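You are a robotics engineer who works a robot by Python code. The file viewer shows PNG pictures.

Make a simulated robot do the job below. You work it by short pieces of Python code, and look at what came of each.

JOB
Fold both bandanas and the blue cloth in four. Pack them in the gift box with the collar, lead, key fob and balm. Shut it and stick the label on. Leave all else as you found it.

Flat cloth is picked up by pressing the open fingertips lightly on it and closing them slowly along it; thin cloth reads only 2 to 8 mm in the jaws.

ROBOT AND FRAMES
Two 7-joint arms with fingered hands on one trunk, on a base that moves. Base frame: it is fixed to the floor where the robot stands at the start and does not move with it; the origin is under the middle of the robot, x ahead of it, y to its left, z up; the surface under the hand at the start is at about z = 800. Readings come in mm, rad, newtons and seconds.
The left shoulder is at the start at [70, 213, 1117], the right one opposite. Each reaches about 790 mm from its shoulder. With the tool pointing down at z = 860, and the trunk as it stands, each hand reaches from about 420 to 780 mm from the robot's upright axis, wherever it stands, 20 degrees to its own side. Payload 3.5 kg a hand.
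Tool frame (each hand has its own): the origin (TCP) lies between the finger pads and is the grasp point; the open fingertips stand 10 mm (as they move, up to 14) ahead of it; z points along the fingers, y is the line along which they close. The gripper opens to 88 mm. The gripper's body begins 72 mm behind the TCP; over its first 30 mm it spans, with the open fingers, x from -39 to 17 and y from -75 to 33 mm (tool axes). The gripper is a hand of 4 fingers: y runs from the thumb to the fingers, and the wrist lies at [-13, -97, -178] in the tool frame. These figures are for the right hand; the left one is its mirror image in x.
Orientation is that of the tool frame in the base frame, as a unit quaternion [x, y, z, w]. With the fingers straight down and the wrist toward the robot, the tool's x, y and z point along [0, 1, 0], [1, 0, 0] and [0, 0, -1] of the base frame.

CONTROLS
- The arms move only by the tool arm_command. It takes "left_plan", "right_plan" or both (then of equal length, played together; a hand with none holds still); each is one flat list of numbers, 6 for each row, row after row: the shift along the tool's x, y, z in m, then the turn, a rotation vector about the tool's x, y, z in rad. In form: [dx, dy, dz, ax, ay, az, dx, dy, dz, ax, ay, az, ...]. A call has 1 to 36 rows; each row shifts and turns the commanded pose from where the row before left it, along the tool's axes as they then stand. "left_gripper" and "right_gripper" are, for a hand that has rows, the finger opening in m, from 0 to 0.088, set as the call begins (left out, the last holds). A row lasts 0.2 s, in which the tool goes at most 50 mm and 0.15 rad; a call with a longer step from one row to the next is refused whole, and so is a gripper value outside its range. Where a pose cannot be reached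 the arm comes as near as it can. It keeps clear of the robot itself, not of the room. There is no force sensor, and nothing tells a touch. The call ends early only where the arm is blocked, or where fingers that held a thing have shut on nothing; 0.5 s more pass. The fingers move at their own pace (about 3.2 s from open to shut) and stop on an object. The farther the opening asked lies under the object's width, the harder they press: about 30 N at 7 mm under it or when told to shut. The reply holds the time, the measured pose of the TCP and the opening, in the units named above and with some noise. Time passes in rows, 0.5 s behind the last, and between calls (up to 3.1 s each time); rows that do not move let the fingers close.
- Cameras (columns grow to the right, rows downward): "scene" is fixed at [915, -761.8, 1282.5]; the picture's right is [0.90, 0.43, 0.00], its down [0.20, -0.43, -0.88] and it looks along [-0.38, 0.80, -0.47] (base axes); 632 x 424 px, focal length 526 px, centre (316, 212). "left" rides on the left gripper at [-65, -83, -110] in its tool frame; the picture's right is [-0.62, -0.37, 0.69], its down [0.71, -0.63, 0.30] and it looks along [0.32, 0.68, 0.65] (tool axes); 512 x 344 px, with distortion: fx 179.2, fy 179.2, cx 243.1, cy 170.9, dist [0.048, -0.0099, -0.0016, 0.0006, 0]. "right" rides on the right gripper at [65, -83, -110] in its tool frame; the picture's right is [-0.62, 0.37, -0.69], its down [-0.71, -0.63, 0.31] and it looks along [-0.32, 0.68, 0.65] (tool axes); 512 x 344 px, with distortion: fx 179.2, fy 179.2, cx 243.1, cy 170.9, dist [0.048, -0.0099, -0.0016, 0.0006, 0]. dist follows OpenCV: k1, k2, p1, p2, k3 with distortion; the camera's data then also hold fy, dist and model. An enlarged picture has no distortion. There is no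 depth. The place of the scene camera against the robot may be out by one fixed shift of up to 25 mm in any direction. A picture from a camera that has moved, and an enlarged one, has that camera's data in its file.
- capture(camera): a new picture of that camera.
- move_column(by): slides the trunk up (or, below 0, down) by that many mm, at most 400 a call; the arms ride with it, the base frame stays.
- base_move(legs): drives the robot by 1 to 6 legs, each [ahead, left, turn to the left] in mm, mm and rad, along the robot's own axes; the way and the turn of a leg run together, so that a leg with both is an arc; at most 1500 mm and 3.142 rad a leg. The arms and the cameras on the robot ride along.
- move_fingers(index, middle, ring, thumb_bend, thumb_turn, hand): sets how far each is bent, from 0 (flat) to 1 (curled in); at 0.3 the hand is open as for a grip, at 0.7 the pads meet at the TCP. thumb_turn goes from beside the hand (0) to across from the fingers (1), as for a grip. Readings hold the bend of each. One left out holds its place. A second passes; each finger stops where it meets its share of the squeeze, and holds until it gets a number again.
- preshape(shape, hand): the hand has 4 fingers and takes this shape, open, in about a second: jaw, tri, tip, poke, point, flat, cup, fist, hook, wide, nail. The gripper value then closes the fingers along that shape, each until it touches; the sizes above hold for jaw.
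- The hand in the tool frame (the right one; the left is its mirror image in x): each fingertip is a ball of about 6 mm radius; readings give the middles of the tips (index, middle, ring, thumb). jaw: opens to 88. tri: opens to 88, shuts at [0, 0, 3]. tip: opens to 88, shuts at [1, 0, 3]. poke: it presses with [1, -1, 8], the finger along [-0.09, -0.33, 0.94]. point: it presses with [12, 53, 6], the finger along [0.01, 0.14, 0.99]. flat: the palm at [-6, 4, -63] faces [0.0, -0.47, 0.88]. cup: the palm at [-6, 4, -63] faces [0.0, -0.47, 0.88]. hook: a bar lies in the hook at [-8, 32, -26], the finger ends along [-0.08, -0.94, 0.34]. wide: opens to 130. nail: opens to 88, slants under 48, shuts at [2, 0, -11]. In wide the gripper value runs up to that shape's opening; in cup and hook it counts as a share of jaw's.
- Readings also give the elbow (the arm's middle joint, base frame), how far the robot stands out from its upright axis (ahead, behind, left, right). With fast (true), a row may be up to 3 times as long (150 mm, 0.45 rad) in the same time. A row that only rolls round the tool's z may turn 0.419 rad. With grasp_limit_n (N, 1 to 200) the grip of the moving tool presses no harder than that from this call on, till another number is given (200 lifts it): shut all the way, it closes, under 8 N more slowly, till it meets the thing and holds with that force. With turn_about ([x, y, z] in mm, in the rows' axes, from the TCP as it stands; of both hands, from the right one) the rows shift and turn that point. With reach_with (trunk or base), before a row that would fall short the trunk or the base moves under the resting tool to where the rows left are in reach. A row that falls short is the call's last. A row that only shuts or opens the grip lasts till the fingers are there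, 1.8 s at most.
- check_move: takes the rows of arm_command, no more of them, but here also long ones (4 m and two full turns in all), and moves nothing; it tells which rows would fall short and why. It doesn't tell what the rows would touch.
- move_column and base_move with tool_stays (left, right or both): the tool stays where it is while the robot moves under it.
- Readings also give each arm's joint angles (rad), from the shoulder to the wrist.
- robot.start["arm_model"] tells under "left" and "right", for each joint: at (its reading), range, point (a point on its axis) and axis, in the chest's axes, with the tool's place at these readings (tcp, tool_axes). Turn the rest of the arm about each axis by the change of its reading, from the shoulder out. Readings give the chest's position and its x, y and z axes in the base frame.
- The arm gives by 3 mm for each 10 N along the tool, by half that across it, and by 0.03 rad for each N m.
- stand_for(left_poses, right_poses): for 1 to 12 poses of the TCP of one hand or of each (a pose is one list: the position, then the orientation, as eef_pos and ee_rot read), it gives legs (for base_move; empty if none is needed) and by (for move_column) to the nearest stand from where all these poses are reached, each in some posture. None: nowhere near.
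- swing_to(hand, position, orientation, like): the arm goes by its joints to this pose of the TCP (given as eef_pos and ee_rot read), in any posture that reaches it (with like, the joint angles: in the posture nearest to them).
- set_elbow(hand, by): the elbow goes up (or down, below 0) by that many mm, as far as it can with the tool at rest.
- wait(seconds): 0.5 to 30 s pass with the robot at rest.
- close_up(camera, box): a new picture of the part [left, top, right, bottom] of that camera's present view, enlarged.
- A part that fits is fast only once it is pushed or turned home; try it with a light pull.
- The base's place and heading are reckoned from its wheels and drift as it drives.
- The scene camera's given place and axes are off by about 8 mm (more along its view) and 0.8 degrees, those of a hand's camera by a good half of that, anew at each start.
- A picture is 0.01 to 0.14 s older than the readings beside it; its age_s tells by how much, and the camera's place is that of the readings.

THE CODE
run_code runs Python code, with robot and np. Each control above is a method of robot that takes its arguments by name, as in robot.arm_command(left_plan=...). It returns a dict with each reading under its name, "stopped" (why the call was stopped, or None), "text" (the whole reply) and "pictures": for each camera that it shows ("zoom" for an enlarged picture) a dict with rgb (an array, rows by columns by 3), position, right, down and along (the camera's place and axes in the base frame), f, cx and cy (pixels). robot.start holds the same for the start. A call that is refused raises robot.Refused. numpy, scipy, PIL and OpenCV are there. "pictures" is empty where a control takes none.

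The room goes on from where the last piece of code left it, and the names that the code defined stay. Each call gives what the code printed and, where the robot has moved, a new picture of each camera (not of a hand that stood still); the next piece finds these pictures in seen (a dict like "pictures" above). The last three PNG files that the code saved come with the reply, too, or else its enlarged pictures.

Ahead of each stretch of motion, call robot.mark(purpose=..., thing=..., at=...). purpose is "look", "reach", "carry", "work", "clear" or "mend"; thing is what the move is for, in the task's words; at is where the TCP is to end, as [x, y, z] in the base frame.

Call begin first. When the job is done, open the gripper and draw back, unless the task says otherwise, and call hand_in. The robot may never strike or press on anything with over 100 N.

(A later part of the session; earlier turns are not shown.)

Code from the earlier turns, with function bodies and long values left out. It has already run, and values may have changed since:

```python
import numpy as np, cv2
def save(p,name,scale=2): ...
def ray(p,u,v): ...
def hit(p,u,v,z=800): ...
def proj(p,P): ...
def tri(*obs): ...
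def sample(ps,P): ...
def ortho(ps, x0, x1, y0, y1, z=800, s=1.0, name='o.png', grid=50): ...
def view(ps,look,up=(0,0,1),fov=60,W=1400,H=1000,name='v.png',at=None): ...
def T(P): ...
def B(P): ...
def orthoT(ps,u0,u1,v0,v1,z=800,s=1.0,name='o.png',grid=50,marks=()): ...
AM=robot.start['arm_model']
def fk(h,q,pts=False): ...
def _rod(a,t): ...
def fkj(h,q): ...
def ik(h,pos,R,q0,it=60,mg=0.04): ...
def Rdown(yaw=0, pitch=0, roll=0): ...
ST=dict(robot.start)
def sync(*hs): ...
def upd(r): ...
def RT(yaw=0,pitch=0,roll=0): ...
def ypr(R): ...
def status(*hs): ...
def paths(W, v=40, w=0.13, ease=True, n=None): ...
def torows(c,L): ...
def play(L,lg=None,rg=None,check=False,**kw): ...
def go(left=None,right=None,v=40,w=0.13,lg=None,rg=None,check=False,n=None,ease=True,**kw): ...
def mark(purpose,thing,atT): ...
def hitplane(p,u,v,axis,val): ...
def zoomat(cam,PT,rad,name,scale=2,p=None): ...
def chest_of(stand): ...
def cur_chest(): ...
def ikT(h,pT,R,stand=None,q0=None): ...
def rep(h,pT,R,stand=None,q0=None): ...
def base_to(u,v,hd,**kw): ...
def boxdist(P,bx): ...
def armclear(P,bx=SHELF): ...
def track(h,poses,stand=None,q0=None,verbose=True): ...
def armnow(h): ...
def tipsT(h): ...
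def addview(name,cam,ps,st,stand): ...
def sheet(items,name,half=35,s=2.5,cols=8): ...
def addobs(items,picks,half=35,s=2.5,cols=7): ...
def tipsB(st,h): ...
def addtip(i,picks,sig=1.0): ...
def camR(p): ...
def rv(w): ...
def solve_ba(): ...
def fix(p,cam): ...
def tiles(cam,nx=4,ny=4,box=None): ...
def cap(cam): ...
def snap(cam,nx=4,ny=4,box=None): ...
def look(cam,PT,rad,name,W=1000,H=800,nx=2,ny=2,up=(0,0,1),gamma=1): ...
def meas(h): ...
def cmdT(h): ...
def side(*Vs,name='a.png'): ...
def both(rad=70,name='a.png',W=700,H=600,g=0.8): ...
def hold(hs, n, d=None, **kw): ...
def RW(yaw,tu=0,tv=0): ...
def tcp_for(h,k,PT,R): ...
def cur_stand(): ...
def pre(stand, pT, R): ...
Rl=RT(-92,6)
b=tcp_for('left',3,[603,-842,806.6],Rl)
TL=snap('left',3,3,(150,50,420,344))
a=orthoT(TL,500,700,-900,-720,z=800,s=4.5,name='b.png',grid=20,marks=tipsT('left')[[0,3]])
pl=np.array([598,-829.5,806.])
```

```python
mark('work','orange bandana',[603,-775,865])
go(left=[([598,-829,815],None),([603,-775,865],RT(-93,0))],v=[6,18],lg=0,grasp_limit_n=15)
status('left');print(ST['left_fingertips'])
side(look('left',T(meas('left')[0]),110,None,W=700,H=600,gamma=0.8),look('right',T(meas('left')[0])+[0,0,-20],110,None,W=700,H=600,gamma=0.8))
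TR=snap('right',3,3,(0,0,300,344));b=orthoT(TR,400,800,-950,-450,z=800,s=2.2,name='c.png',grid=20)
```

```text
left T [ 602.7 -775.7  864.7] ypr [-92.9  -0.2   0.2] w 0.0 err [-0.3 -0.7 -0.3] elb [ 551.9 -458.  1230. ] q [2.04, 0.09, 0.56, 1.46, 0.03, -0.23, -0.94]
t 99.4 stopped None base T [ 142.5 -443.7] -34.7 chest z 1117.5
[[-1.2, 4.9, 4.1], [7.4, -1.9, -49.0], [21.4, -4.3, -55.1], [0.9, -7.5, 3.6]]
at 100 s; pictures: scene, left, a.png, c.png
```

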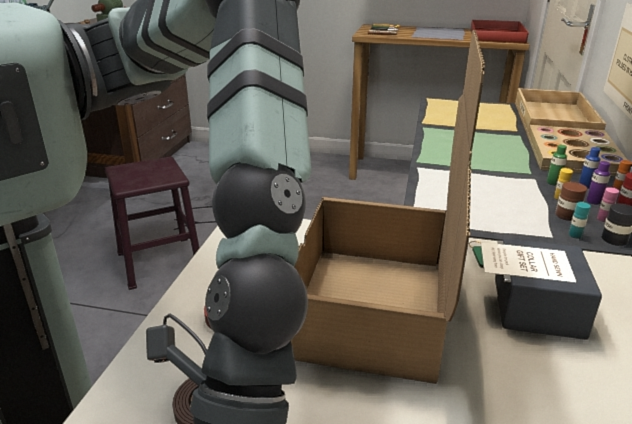

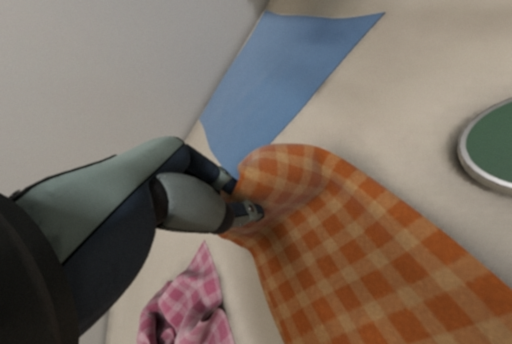

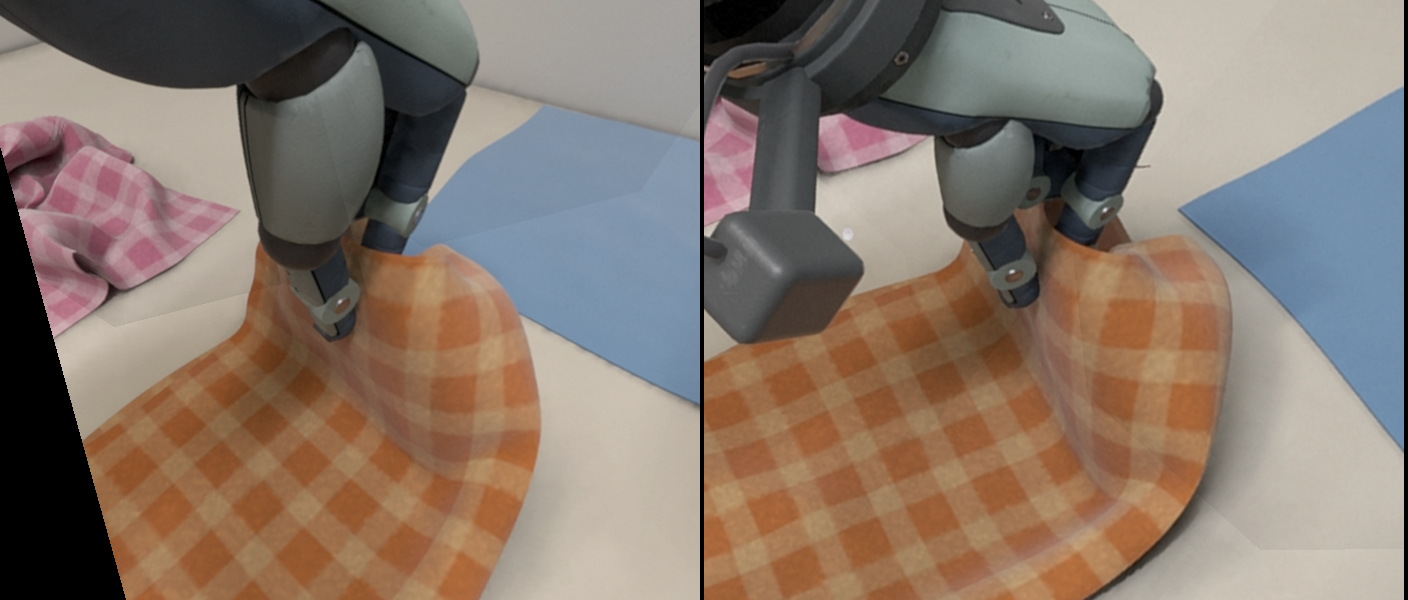

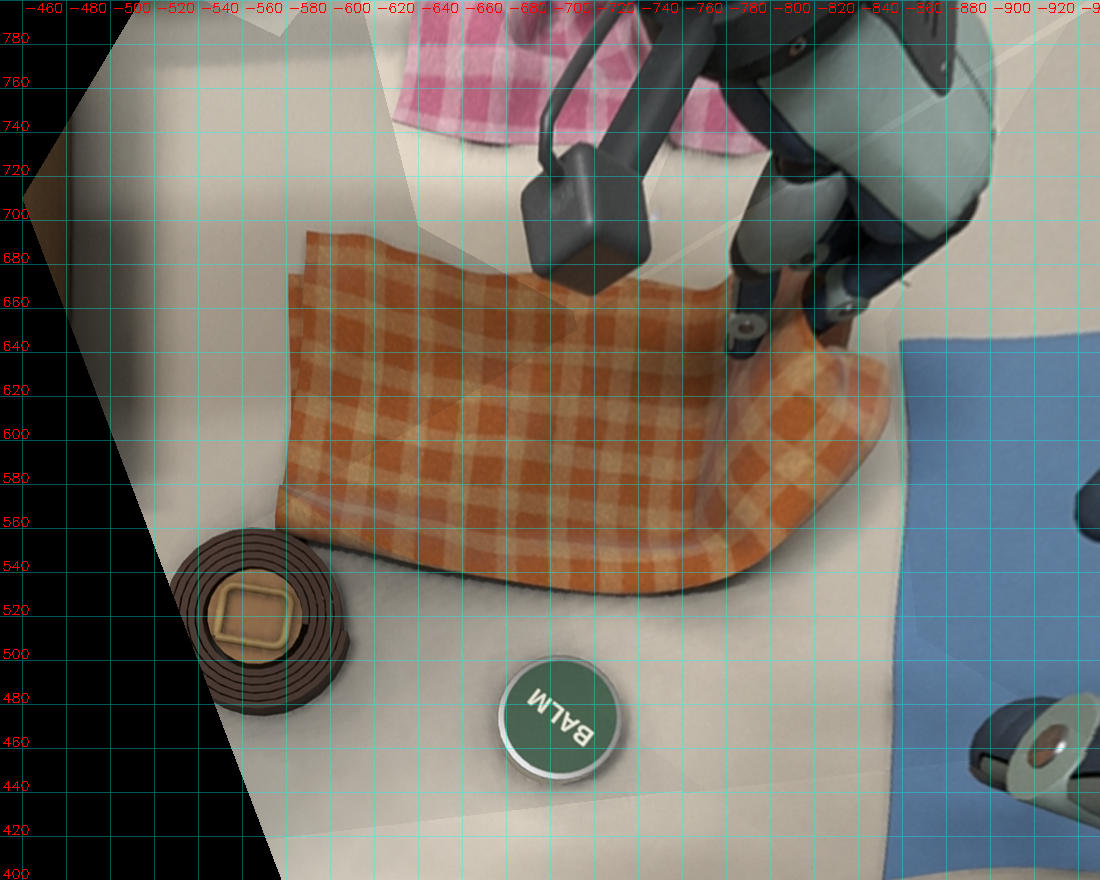

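```python
mark('work','orange bandana',[617,-650,828])
go(left=[([606,-735,895],RT(-94,5)),([611,-695,868],RT(-95,12)),([617,-652,828],RT(-95,15))],v=16)
status('left');print(ST['left_fingertips'])
side(look('left',T(meas('left')[0]),110,None,W=700,H=600,gamma=0.8),look('right',T(meas('left')[0])+[0,-20,-10],110,None,W=700,H=600,gamma=0.8))
TR=snap('right',3,3,(0,0,300,344));b=orthoT(TR,400,800,-950,-450,z=803,s=2.2,name='c.png',grid=20)
```

```text
left T [ 617.4 -653.2  827.6] ypr [-94.9  14.9  -0.1] w 0.0 err [ 0.4 -1.2 -0.4] elb [ 604.5 -333.5 1202. ] q [2.0, 0.53, 0.36, 1.83, -0.35, -0.02, -1.4]
t 103.0 stopped None base T [ 142.5 -443.7] -34.7 chest z 1117.6
[[-1.2, 4.9, 4.1], [7.4, -1.9, -49.0], [21.4, -4.3, -55.1], [0.9, -7.5, 3.6]]
at 103 s; pictures: scene, left, a.png, c.png
```

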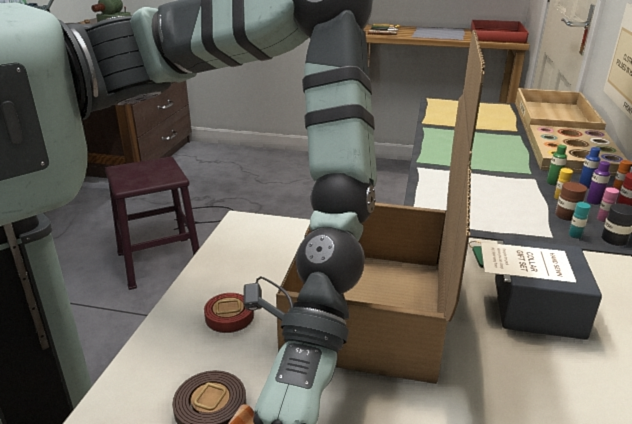

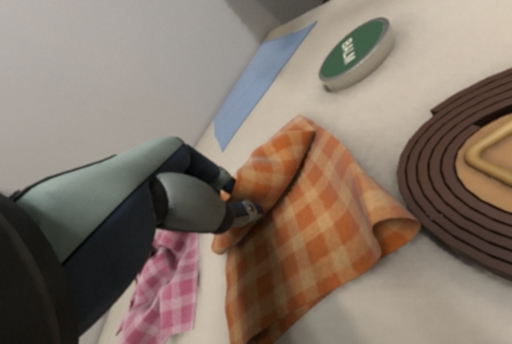

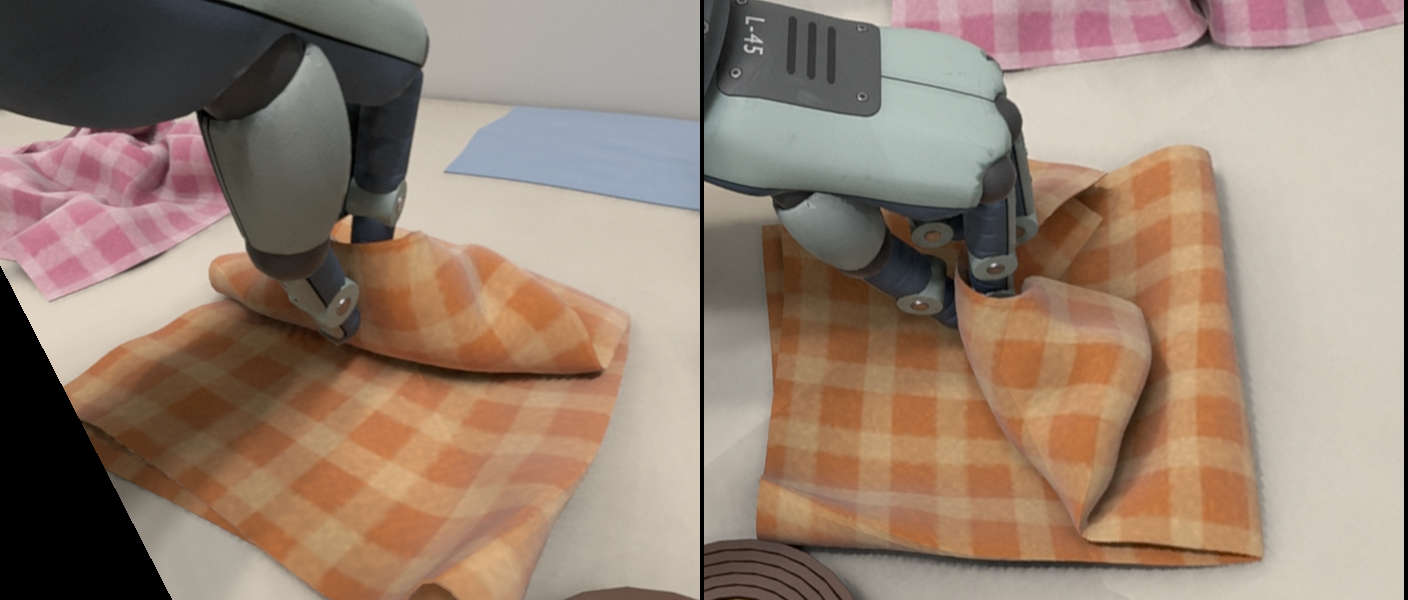

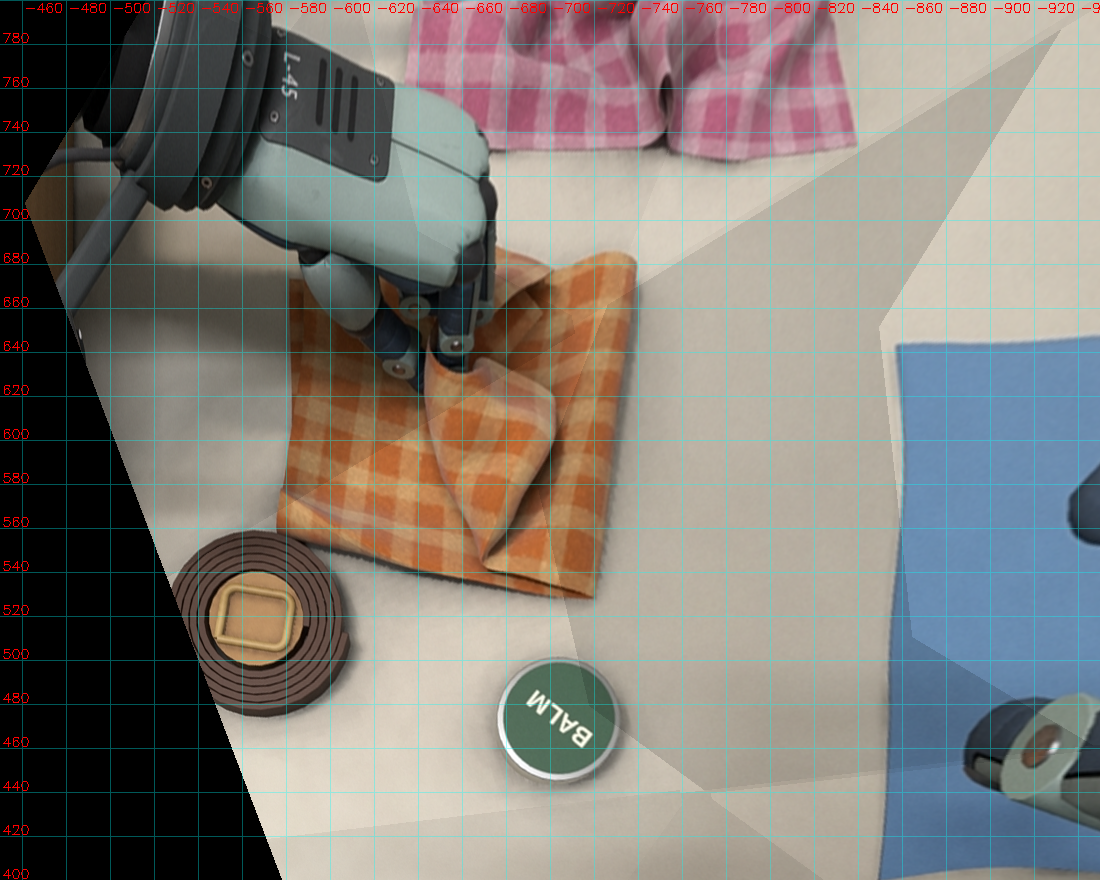

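```python
mark('work','orange bandana',[617,-645,826])
go(left=[([618,-644,825],None)],v=8)
hold(['left'],3,lg=30)
Rl=RT(-10)
WL=[([618,-640,850],RT(-90,8)),([615,-680,875],RT(-50)),([613,-718,850],Rl)]
track('left',WL+[([613,-718,812],Rl),([620,-570,812],Rl)])
mark('reach','orange bandana',[613,-718,850])
go(left=WL,v=22,w=0.14,lg=56)
status('left')
side(look('left',[615,-670,810],100,None,W=700,H=600,gamma=0.8),look('right',[615,-670,810],100,None,W=700,H=600,gamma=0.8))
TR=snap('right',3,3,(0,0,300,344));b=orthoT(TR,480,740,-800,-520,z=806,s=3.5,name='c.png',grid=20,marks=tipsT('left')[[0,3]])
```

```text
left [ 618 -640  850] ypr [-90.   8.   0.] OK  q 2.15 0.49 0.34 1.90 -0.19 0.01 -1.24 elb [ 591. -336. 1239.] j5 [ 631. -468. 1064.] shelf 379/379
   left [ 615 -680  875] ypr [-50.  -0.   0.] OK  q 2.24 0.16 0.56 1.92 0.43 0.25 -0.23 elb [ 542. -420. 1281.] j5 [ 547. -574. 1119.] shelf 292/292
   left [ 613 -718  850] ypr [-10.  -0.   0.] OK  q 2.07 -0.19 0.70 1.58 0.97 0.05 0.57 elb [ 495. -517. 1236.] j5 [ 479. -683. 1087.] shelf 175/175
   left [ 613 -718  812] ypr [-10.  -0.   0.] OK  q 1.98 -0.22 0.65 1.53 0.94 0.10 0.58 elb [ 498. -528. 1208.] j5 [ 481. -686. 1051.] shelf 175/174
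   left [ 620 -570  812] ypr [-10.  -0.   0.] OK  q 2.11 0.09 0.53 2.10 0.89 0.44 0.69 elb [ 547. -450. 1248.] j5 [ 503. -556. 1056.] shelf 300/190
left T [ 612.7 -719.   849.5] ypr [-10.2  -0.1   0.1] w 54.0 err [-0.3 -1.  -0.5] elb [ 491.9 -519.1 1238.1] q [2.08, -0.19, 0.7, 1.6, 0.96, 0.05, 0.58]
t 108.7 stopped None base T [ 142.5 -443.8] -34.7 chest z 1116.9
at 109 s; pictures: scene, left, a.png, c.png
```

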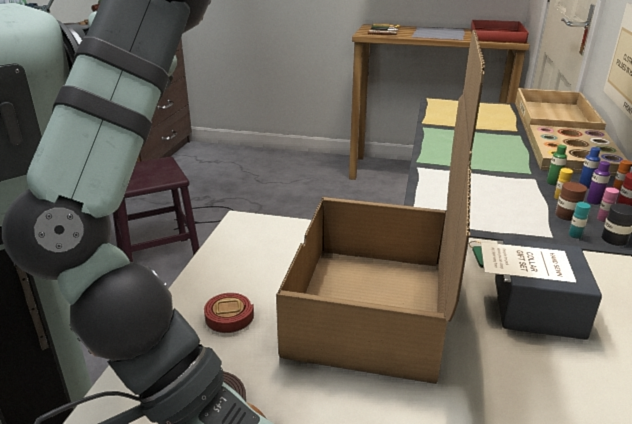

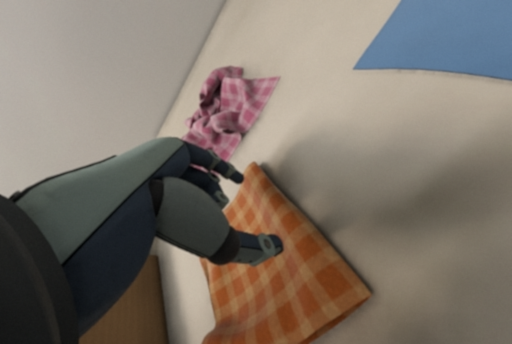

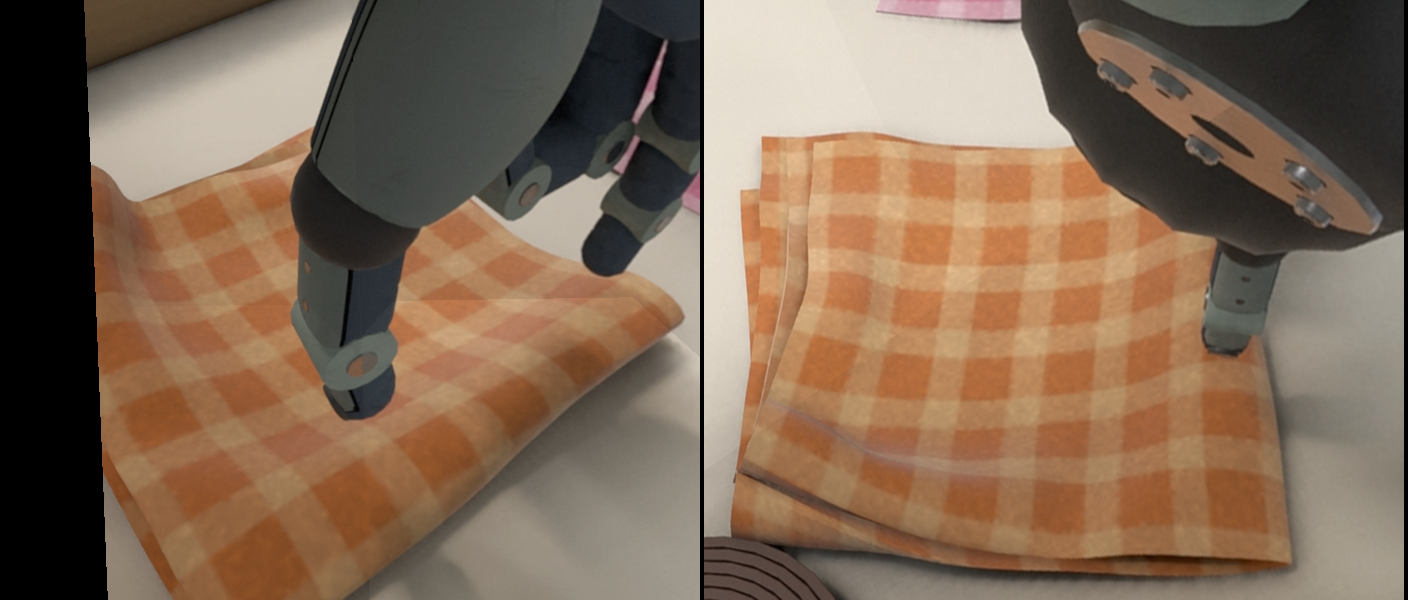

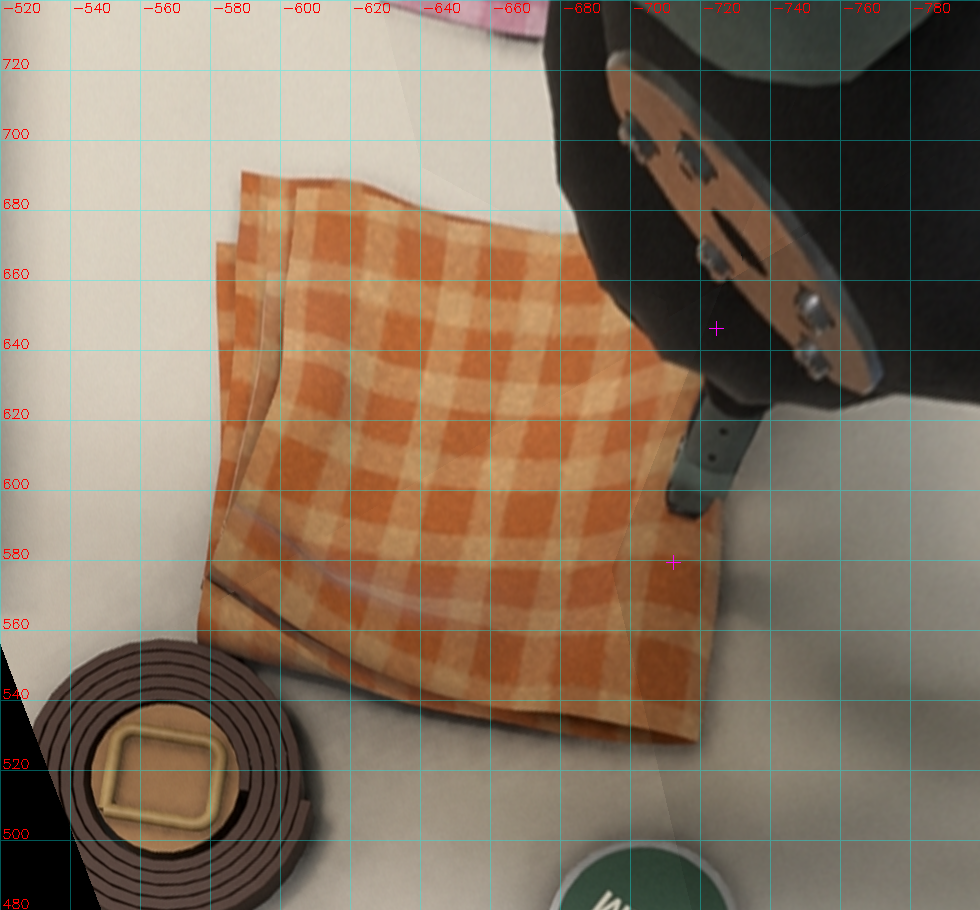

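```python
def nullscan(h,pT,R,stand=None,show=True):
    c,Rc=chest_of(stand) if stand is not None else cur_chest()
    out=[];rng=np.random.default_rng(0);lo,hi=np.array(AM[h]['range']).T
    for k in range(40):
        s=np.array([2.0,0.3,0.6,1.6,0.6,0,0])+rng.normal(size=7)*[.3,.4,.5,.3,.5,.4,.6]
        q,n,P=ik(h,Rc.T@(B(pT)-c),Rc.T@R,s,it=40)
        if n<1: P=T(P@Rc.T+c);out.append((P[3][2],q,P))
    out.sort(key=lambda o:o[1][2])
    last=-9
    for z,q,P in out:
        if q[2]-last>0.18 and show: print('    q',' '.join('%.2f'%a for a in q),'elb',P[3].round(),'shelf %.0f'%armclear(P));last=q[2]
    return out
for stand in [(142.5,-443.8,-34.7,1117),(142.5,-443.8,-34.7,1180)]:
    print(stand);nullscan('right',[428,-878,808],RT(-90),stand)
    rep('left',[622,-893,808],RT(-85),stand);rep('left',[622,-893,808],RT(-75),stand)
TR=snap('right',3,3,(100,100,320,300));TL=snap('left',3,2,(300,0,512,120))
orthoT(TR,350,700,-1150,-700,z=800,s=2,name='a.png',grid=20);orthoT(TL,350,700,-1150,-700,z=800,s=2,name='b.png',grid=20);
```

```text
(142.5, -443.8, -34.7, 1117)
    q 2.18 -0.36 0.15 1.91 0.55 -0.06 1.27 elb [ 337. -704. 1251.] shelf 96
    q 2.12 -0.16 0.35 1.88 0.82 0.00 1.16 elb [ 324. -757. 1247.] shelf 88
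    q 2.03 0.02 0.55 1.85 1.08 0.09 1.06 elb [ 309. -804. 1228.] shelf 62
    q 1.92 0.16 0.75 1.82 1.29 0.19 0.98 elb [ 295. -839. 1201.] shelf 36
   left [622, -893, 808] ypr [-85.  -0.   0.] OK  q 1.43 -0.36 0.33 0.21 -0.00 -0.69 -0.67 elb [ 474. -550. 1054.] wr [ 626. -795.  986.]
   left [622, -893, 808] ypr [-75.  -0.   0.] OK  q 1.58 -0.35 0.40 0.50 0.14 -0.47 -0.57 elb [ 481. -553. 1094.] wr [ 609. -796.  986.]
(142.5, -443.8, -34.7, 1180)
    q 1.96 -0.36 0.12 1.78 0.60 0.01 1.30 elb [ 356. -718. 1258.] shelf 96
    q 1.92 -0.19 0.30 1.76 0.82 0.08 1.19 elb [ 344. -762. 1254.] shelf 85
    q 1.85 -0.02 0.50 1.72 1.04 0.18 1.07 elb [ 327. -804. 1237.] shelf 62
    q 1.75 0.13 0.71 1.69 1.24 0.30 0.97 elb [ 309. -838. 1211.] shelf 38
    q 1.64 0.23 0.90 1.65 1.40 0.41 0.90 elb [ 293. -859. 1185.] shelf 18
   left [622, -893, 808] ypr [-85.  -0.   0.] NO 18 q 1.49 -0.29 0.38 0.55 -0.02 -0.41 -0.70 elb [ 462. -542. 1074.] wr [ 620. -779.  993.]
   left [622, -893, 808] ypr [-75.  -0.   0.] NO 11 q 1.37 -0.36 0.40 0.31 0.14 -0.44 -0.67 elb [ 469. -549. 1100.] wr [ 605. -785.  987.]
at 109 s; pictures: a.png, b.png
```

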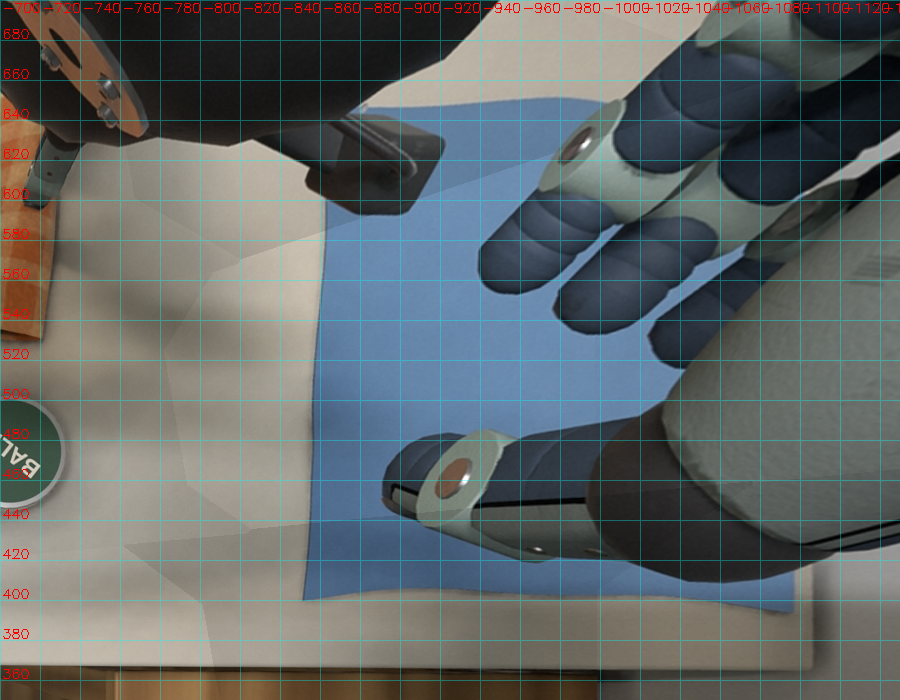

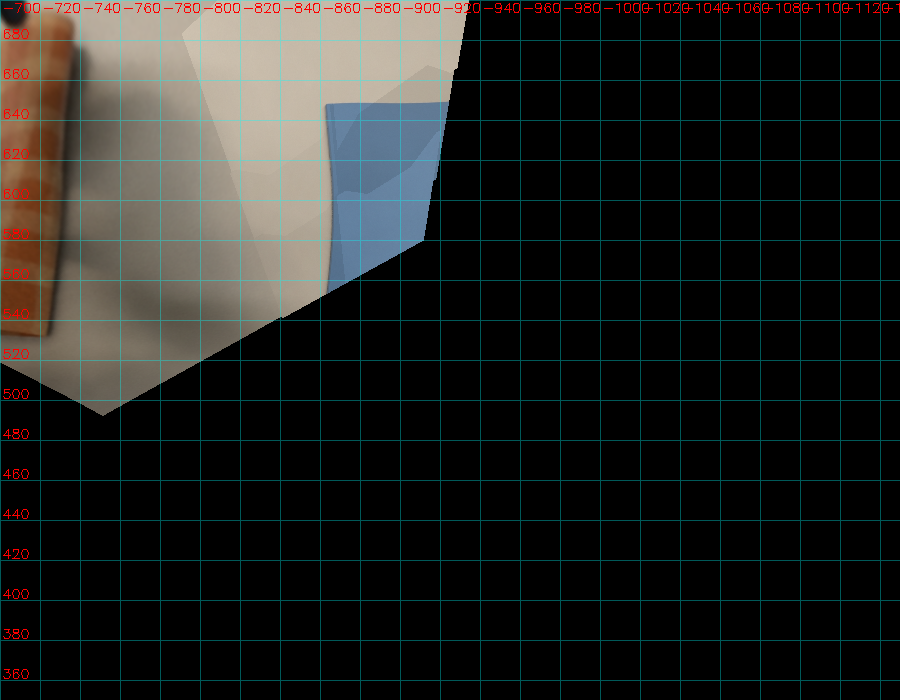

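```python
WL=[([630,-800,870],RT(-50)),([626,-888,850],RT(-77))]
WR=[([445,-745,1010],RT(-60)),([435,-800,915],RT(-86))]
track('left',WL);track('right',WR)
go(left=WL,right=WR,check=True)
```

```text
left [ 630 -800  870] ypr [-50.  -0.   0.] OK  q 2.06 -0.13 0.59 1.38 0.44 -0.02 -0.19 elb [ 511. -505. 1233.] j5 [ 548. -684. 1105.] shelf 219/178
   left [ 626 -888  850] ypr [-77.  -0.   0.] OK  q 1.75 -0.28 0.47 0.71 0.14 -0.45 -0.60 elb [ 497. -546. 1141.] j5 [ 586. -736. 1064.] shelf 220/219
   right [ 445 -745 1010] ypr [-60.  -0.   0.] OK  q 2.63 0.06 1.01 2.17 1.13 -0.22 0.76 elb [ 211. -744. 1368.] j5 [ 350. -628. 1237.] shelf 140/138
   right [ 435 -800  915] ypr [-86.  -0.   0.] OK  q 2.35 -0.05 0.81 2.05 1.19 -0.17 1.13 elb [ 282. -755. 1309.] j5 [ 401. -658. 1147.] shelf 103/103
10 rows: every row is in reach
at 109 s; pictures: scene
```

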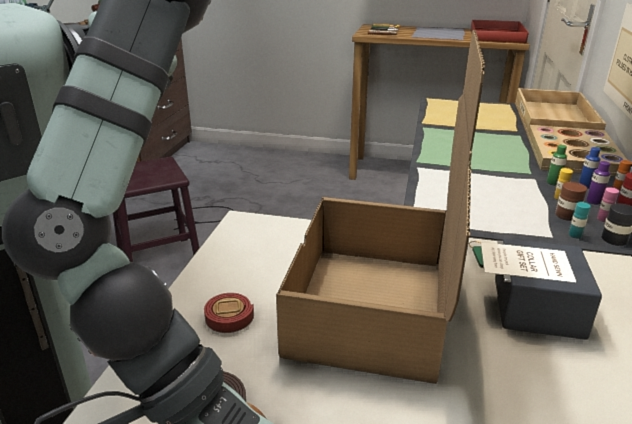

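```python
mark('reach','blue cloth',[435,-800,915])
go(left=WL,right=WR,lg=40,rg=70)
upd(robot.preshape(shape='tip',hand='right'))
status();print(armclear(armnow('right')))
track('right',[([418,-880,850],RT(-88)),([416,-884,808],RT(-88))])
TR=snap('right',3,3,(60,20,320,330));TL=snap('left',3,3,(180,0,480,280))
orthoT(TR,350,700,-1000,-700,z=800,s=2.6,name='a.png',grid=20);orthoT(TL,450,700,-1000,-750,z=800,s=3.5,name='b.png',grid=20,marks=tipsT('left')[[0,3]]);
```

```text
left T [ 625.7 -888.7  849.9] ypr [-76.9  -0.1  -0.1] w 40.4 err [-0.3 -0.7 -0.1] elb [ 497.  -545.7 1149. ] q [1.77, -0.28, 0.47, 0.75, 0.13, -0.43, -0.58]
right T [ 435.3 -799.9  914.5] ypr [-86.    0.1  -0.1] w 84.8 err [ 0.3  0.1 -0.5] elb [ 283.2 -751.9 1309.9] q [2.35, -0.07, 0.81, 2.05, 1.19, -0.18, 1.15]
t 112.8 stopped None base T [ 142.5 -443.8] -34.7 chest z 1117.1
106.04060715109624
   right [ 418 -880  850] ypr [-88.  -0.   0.] OK  q 2.18 0.07 0.58 1.98 1.09 0.07 1.03 elb [ 288. -808. 1265.] j5 [ 405. -742. 1087.] shelf 66/66
   right [ 416 -884  808] ypr [-88.  -0.   0.] OK  q 2.06 0.05 0.53 1.92 1.06 0.15 1.05 elb [ 304. -814. 1233.] j5 [ 408. -748. 1046.] shelf 55/55
at 113 s; pictures: scene, right, left, a.png, b.png
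```

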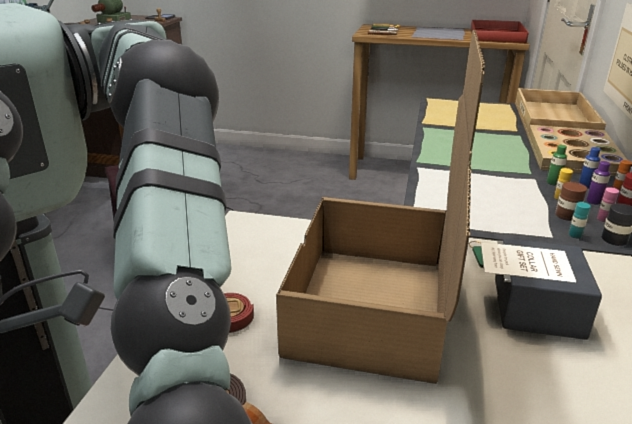

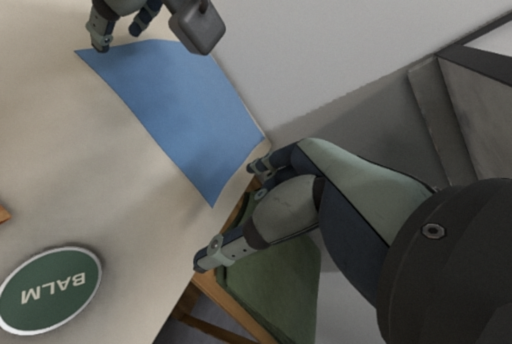

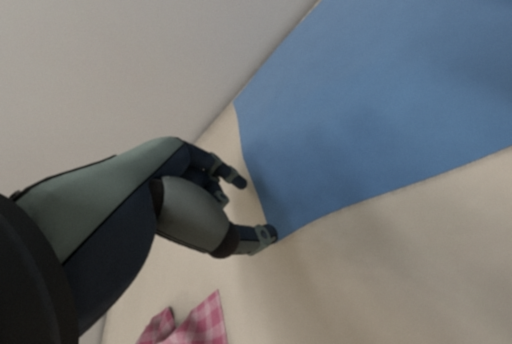

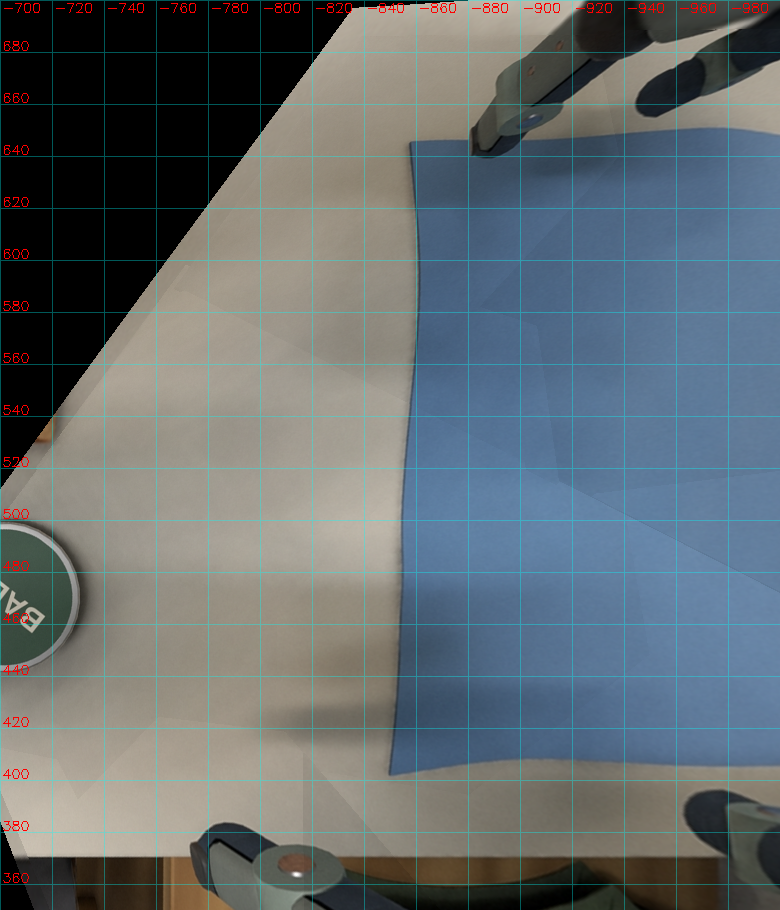

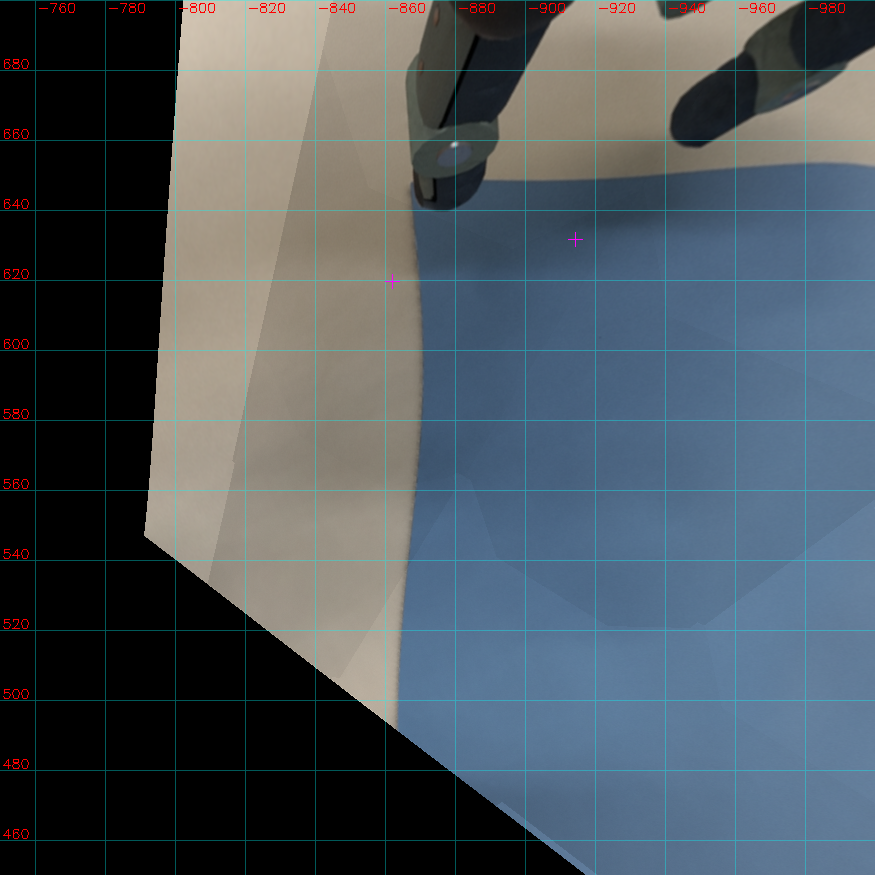

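```python
TRs=snap('right',2,3,(330,0,512,344))
V3=view(TRs,None,at=B([350,-1000,1060]),fov=80,W=1000,H=800,name='a.png')
nullscan('right',[435,-800,915],RT(-86));
```

```text
q 2.60 -0.36 0.50 2.09 0.66 -0.28 1.27 elb [ 279. -655. 1337.] shelf 103
    q 2.44 -0.14 0.71 2.07 1.03 -0.21 1.17 elb [ 281. -726. 1324.] shelf 103
    q 2.27 0.01 0.90 2.04 1.32 -0.13 1.11 elb [ 285. -778. 1294.] shelf 103
at 113 s; pictures: a.png
```

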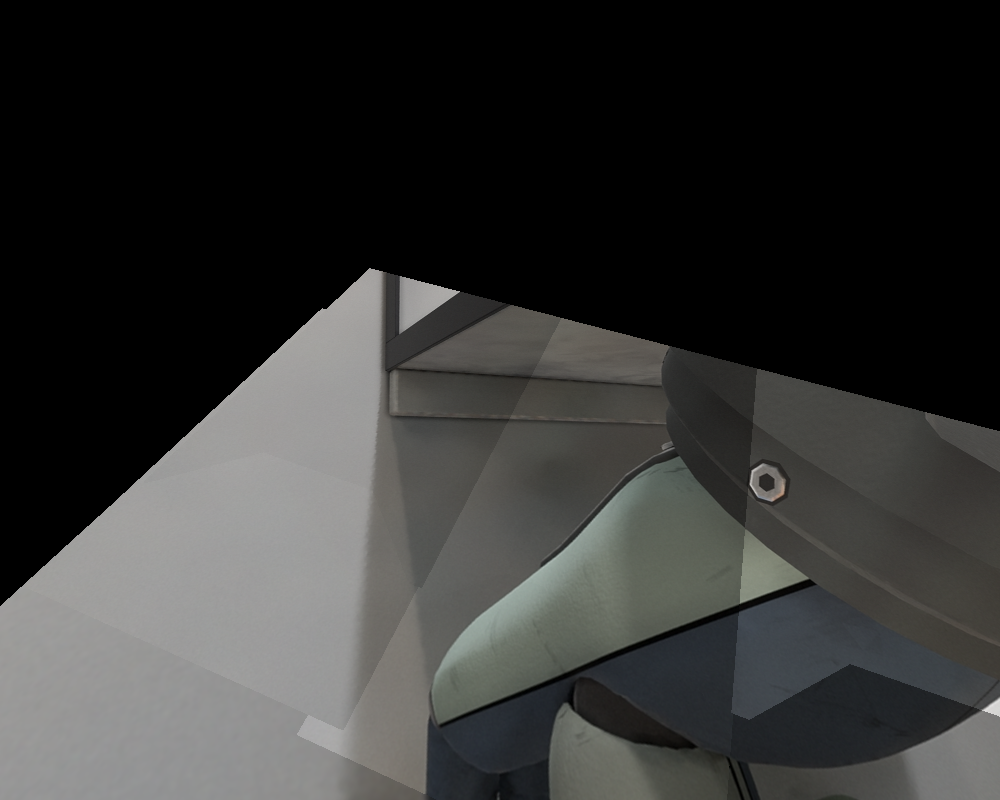

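```python
mark('reach','blue cloth',[421,-884,830])
r=upd(robot.set_elbow(hand='right',by=20));status('right')
go(left=[([628,-900,828],RT(-78))],right=[([426,-850,865],RT(-88)),([421,-884,835],RT(-90))][1:],v=20,rg=40)
status();print(armclear(armnow('right')),tipsT('left')[[0,3]],tipsT('right')[[0,3]],ST['left_fingertips'],ST['right_fingertips'])
track('right',[([421,-884,806],RT(-90))]);track('left',[([628,-900,806],RT(-78))])
both(70);
```

```text
right T [ 435.2 -800.9  914.8] ypr [-86.1   0.1  -0.2] w 88.0 err [ 0.2 -0.9 -0.2] elb [ 280.3 -720.6 1325.2] q [2.45, -0.15, 0.71, 2.06, 1.02, -0.23, 1.18]
t 113.8 stopped None base T [ 142.5 -443.7] -34.7 chest z 1116.3
left T [ 627.8 -900.9  827.6] ypr [-77.9  -0.2  -0.1] w 40.4 err [-0.2 -0.9 -0.4] elb [ 484.2 -556.1 1105. ] q [1.62, -0.34, 0.42, 0.5, 0.12, -0.52, -0.6]
right T [ 421.4 -884.1  834.7] ypr [-90.1  -0.2   0.1] w 40.4 err [ 0.4 -0.1 -0.3] elb [ 303.9 -778.3 1266.8] q [2.2, -0.06, 0.45, 1.95, 0.93, 0.01, 1.11]
t 116.1 stopped None base T [ 142.5 -443.8] -34.7 chest z 1116.3
75.01055976271401 [[ 633.3 -926.6  824.8]
 [ 622.3 -874.1  824.8]] [[ 421.9 -910.2  832. ]
 [ 421.8 -856.6  832.6]] [[0.0, 26.3, 2.7], [6.8, -3.2, -39.2], [21.0, -6.2, -47.1], [0.2, -27.4, 3.0]] [[0.6, 26.1, 2.6], [-8.4, -4.1, -39.7], [-20.7, -5.7, -45.5], [0.3, -27.5, 2.2]]
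   right [ 421 -884  806] ypr [-90.  -0.   0.] OK  q 2.10 -0.08 0.42 1.90 0.91 0.06 1.13 elb [ 318. -782. 1242.] j5 [ 412. -745. 1043.] shelf 72/72
   left [ 628 -900  806] ypr [-78.  -0.   0.] NO 1/1 q 1.50 -0.36 0.39 0.34 0.12 -0.57 -0.64 elb [ 478. -557. 1070.] j5 [ 584. -746. 1014.] shelf 219/215
at 116 s; pictures: scene, right, left, a.png
```

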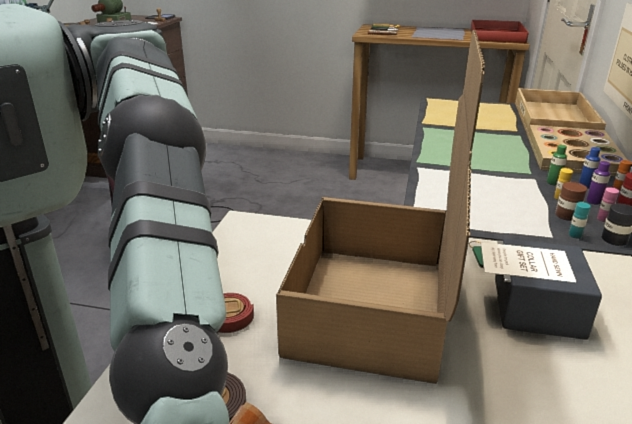

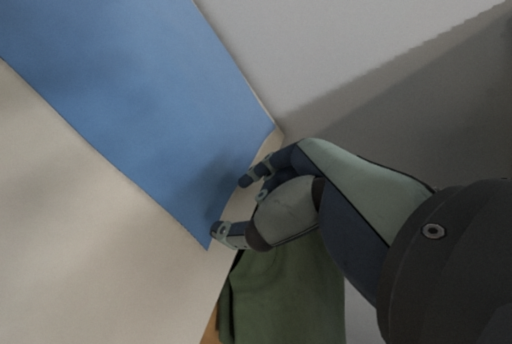

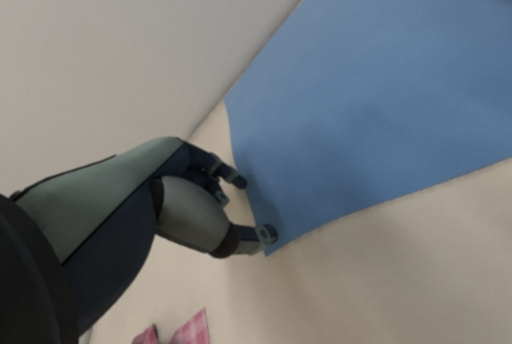

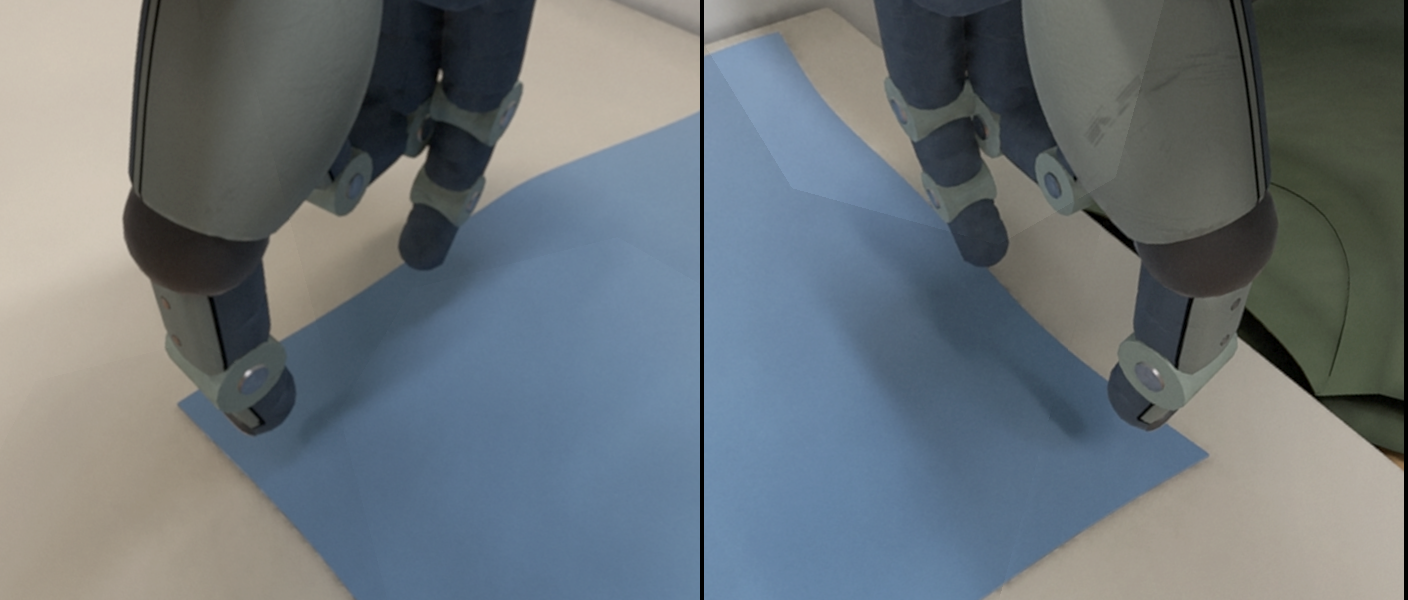

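```python
mark('reach','blue cloth',[421,-884,805])
upd(robot.move_column(by=-18));sync();status()
go(left=[([628,-901,806.5],RT(-78))],right=[([421,-885,805],RT(-90))],v=6)
status();print(armclear(armnow('right')),tipsT('left')[[0,3]],tipsT('right')[[0,3]])
both(60);
```

```text
left T [ 627.5 -900.5  810.2] ypr [-77.8  -0.1  -0.1] w 40.4 err [0. 0. 0.] elb [ 484.3 -556.  1089.1] q [1.63, -0.35, 0.35, 0.52, 0.05, -0.52, -0.53]
right T [ 421.3 -884.   816.9] ypr [-90.1  -0.2   0.1] w 40.4 err [0. 0. 0.] elb [ 305.4 -775.5 1249.9] q [2.2, -0.07, 0.44, 1.95, 0.92, 0.0, 1.12]
t 117.1 stopped None base T [ 142.5 -443.8] -34.7 chest z 1099.3
left T [ 628.2 -901.4  806.7] ypr [-78.3   0.2   0.3] w 40.8 err [ 0.2 -0.4  0.2] elb [ 483.3 -556.  1083. ] q [1.61, -0.35, 0.35, 0.49, 0.05, -0.52, -0.54]
right T [ 421.6 -884.7  805.5] ypr [-90.    0.3  -0. ] w 40.4 err [0.6 0.3 0.5] elb [ 311.5 -775.8 1239.9] q [2.16, -0.09, 0.42, 1.93, 0.92, 0.02, 1.13]
t 117.8 stopped None base T [ 142.5 -443.8] -34.7 chest z 1099.4
77.34596901438331 [[ 633.6 -927.2  804.1]
 [ 622.9 -874.6  803.7]] [[ 422.2 -910.8  803.1]
 [ 421.9 -857.2  803.1]]
at 118 s; pictures: scene, right, left, a.png
```

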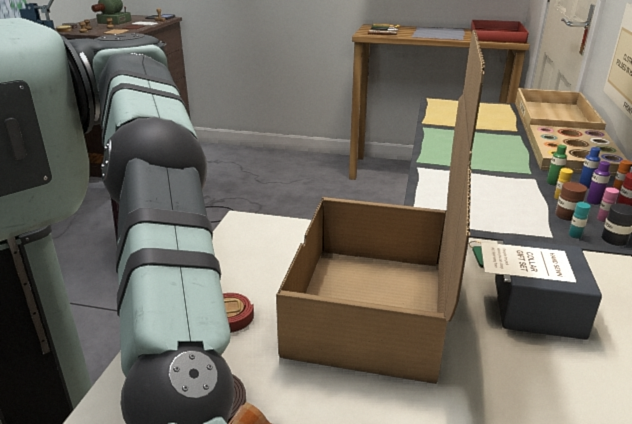

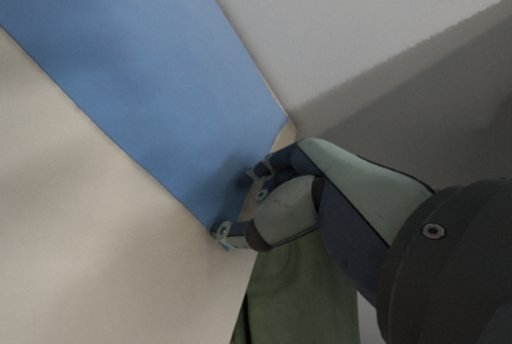

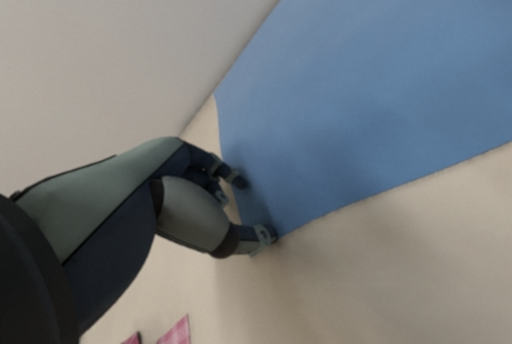

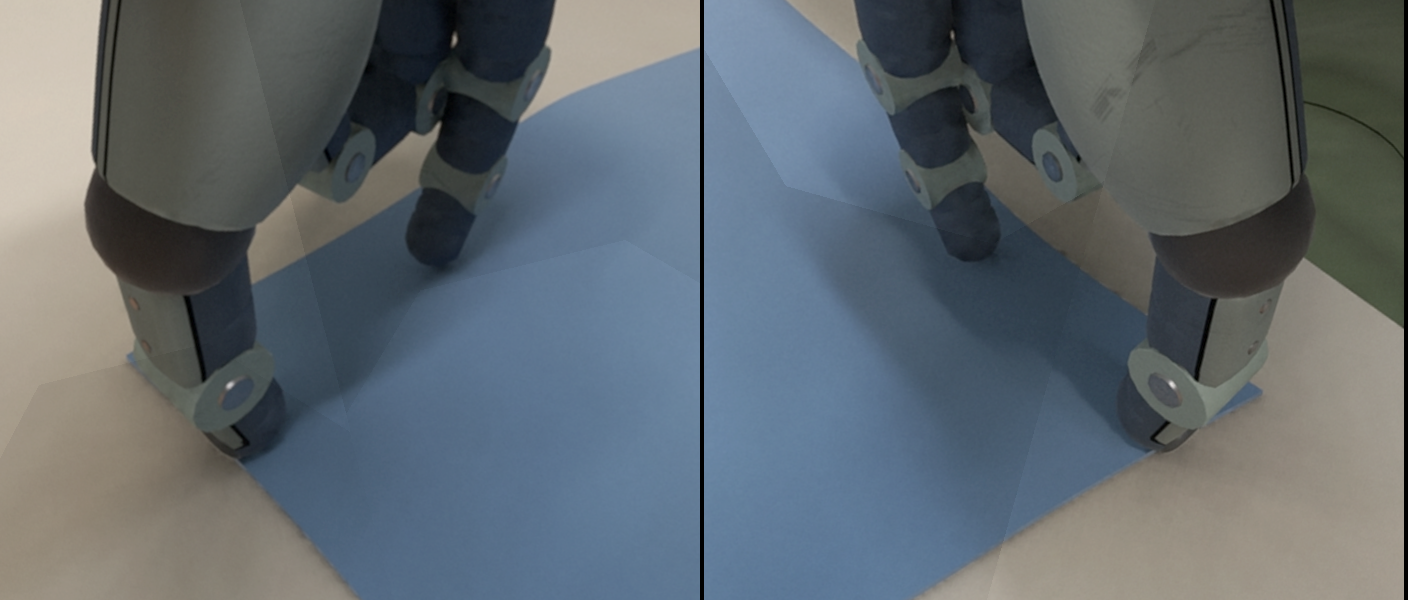

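```python
mark('work','blue cloth',[421,-887,803])
go(left=[([628,-903,804.5],RT(-78))],right=[([421,-887,803.2],RT(-90))],n=1)
status()
hold(['left','right'],12,lg=0,rg=0,grasp_limit_n=7)
status();print(ST['left_fingertips'],ST['right_fingertips'])
both(70);
```

```text
left T [ 628.3 -902.6  806. ] ypr [-78.3  -0.    0.4] w 41.2 err [0.3 0.4 1.5] elb [ 481.  -557.4 1075.9] q [1.58, -0.36, 0.34, 0.44, 0.05, -0.55, -0.54]
right T [ 421.8 -886.3  805. ] ypr [-90.1   0.1   0.2] w 40.8 err [0.8 0.7 1.8] elb [ 310.9 -778.  1240. ] q [2.15, -0.08, 0.42, 1.93, 0.91, 0.03, 1.12]
t 118.5 stopped None base T [ 142.5 -443.7] -34.7 chest z 1099.5
left T [ 626.5 -903.4  806.7] ypr [-78.4   0.2   0.3] w 0.0 err [-1.5 -0.4  2.2] elb [ 480.8 -558.5 1076.1] q [1.58, -0.36, 0.34, 0.44, 0.05, -0.55, -0.54]
right T [ 422.6 -886.9  805.7] ypr [-90.1   0.3   0.4] w 0.0 err [1.6 0.1 2.5] elb [ 311. -778. 1239.] q [2.16, -0.08, 0.42, 1.92, 0.91, 0.03, 1.12]
t 123.2 stopped None base T [ 142.5 -443.7] -34.7 chest z 1099.4
[[-1.9, 2.7, 2.9], [7.0, -2.1, -49.2], [21.5, -3.8, -55.3], [1.0, -8.5, 3.3]] [[2.5, 1.0, 2.6], [-7.7, -2.4, -49.2], [-20.8, -3.6, -54.9], [-0.7, -9.7, 3.2]]
at 123 s; pictures: scene, right, left, a.png
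```

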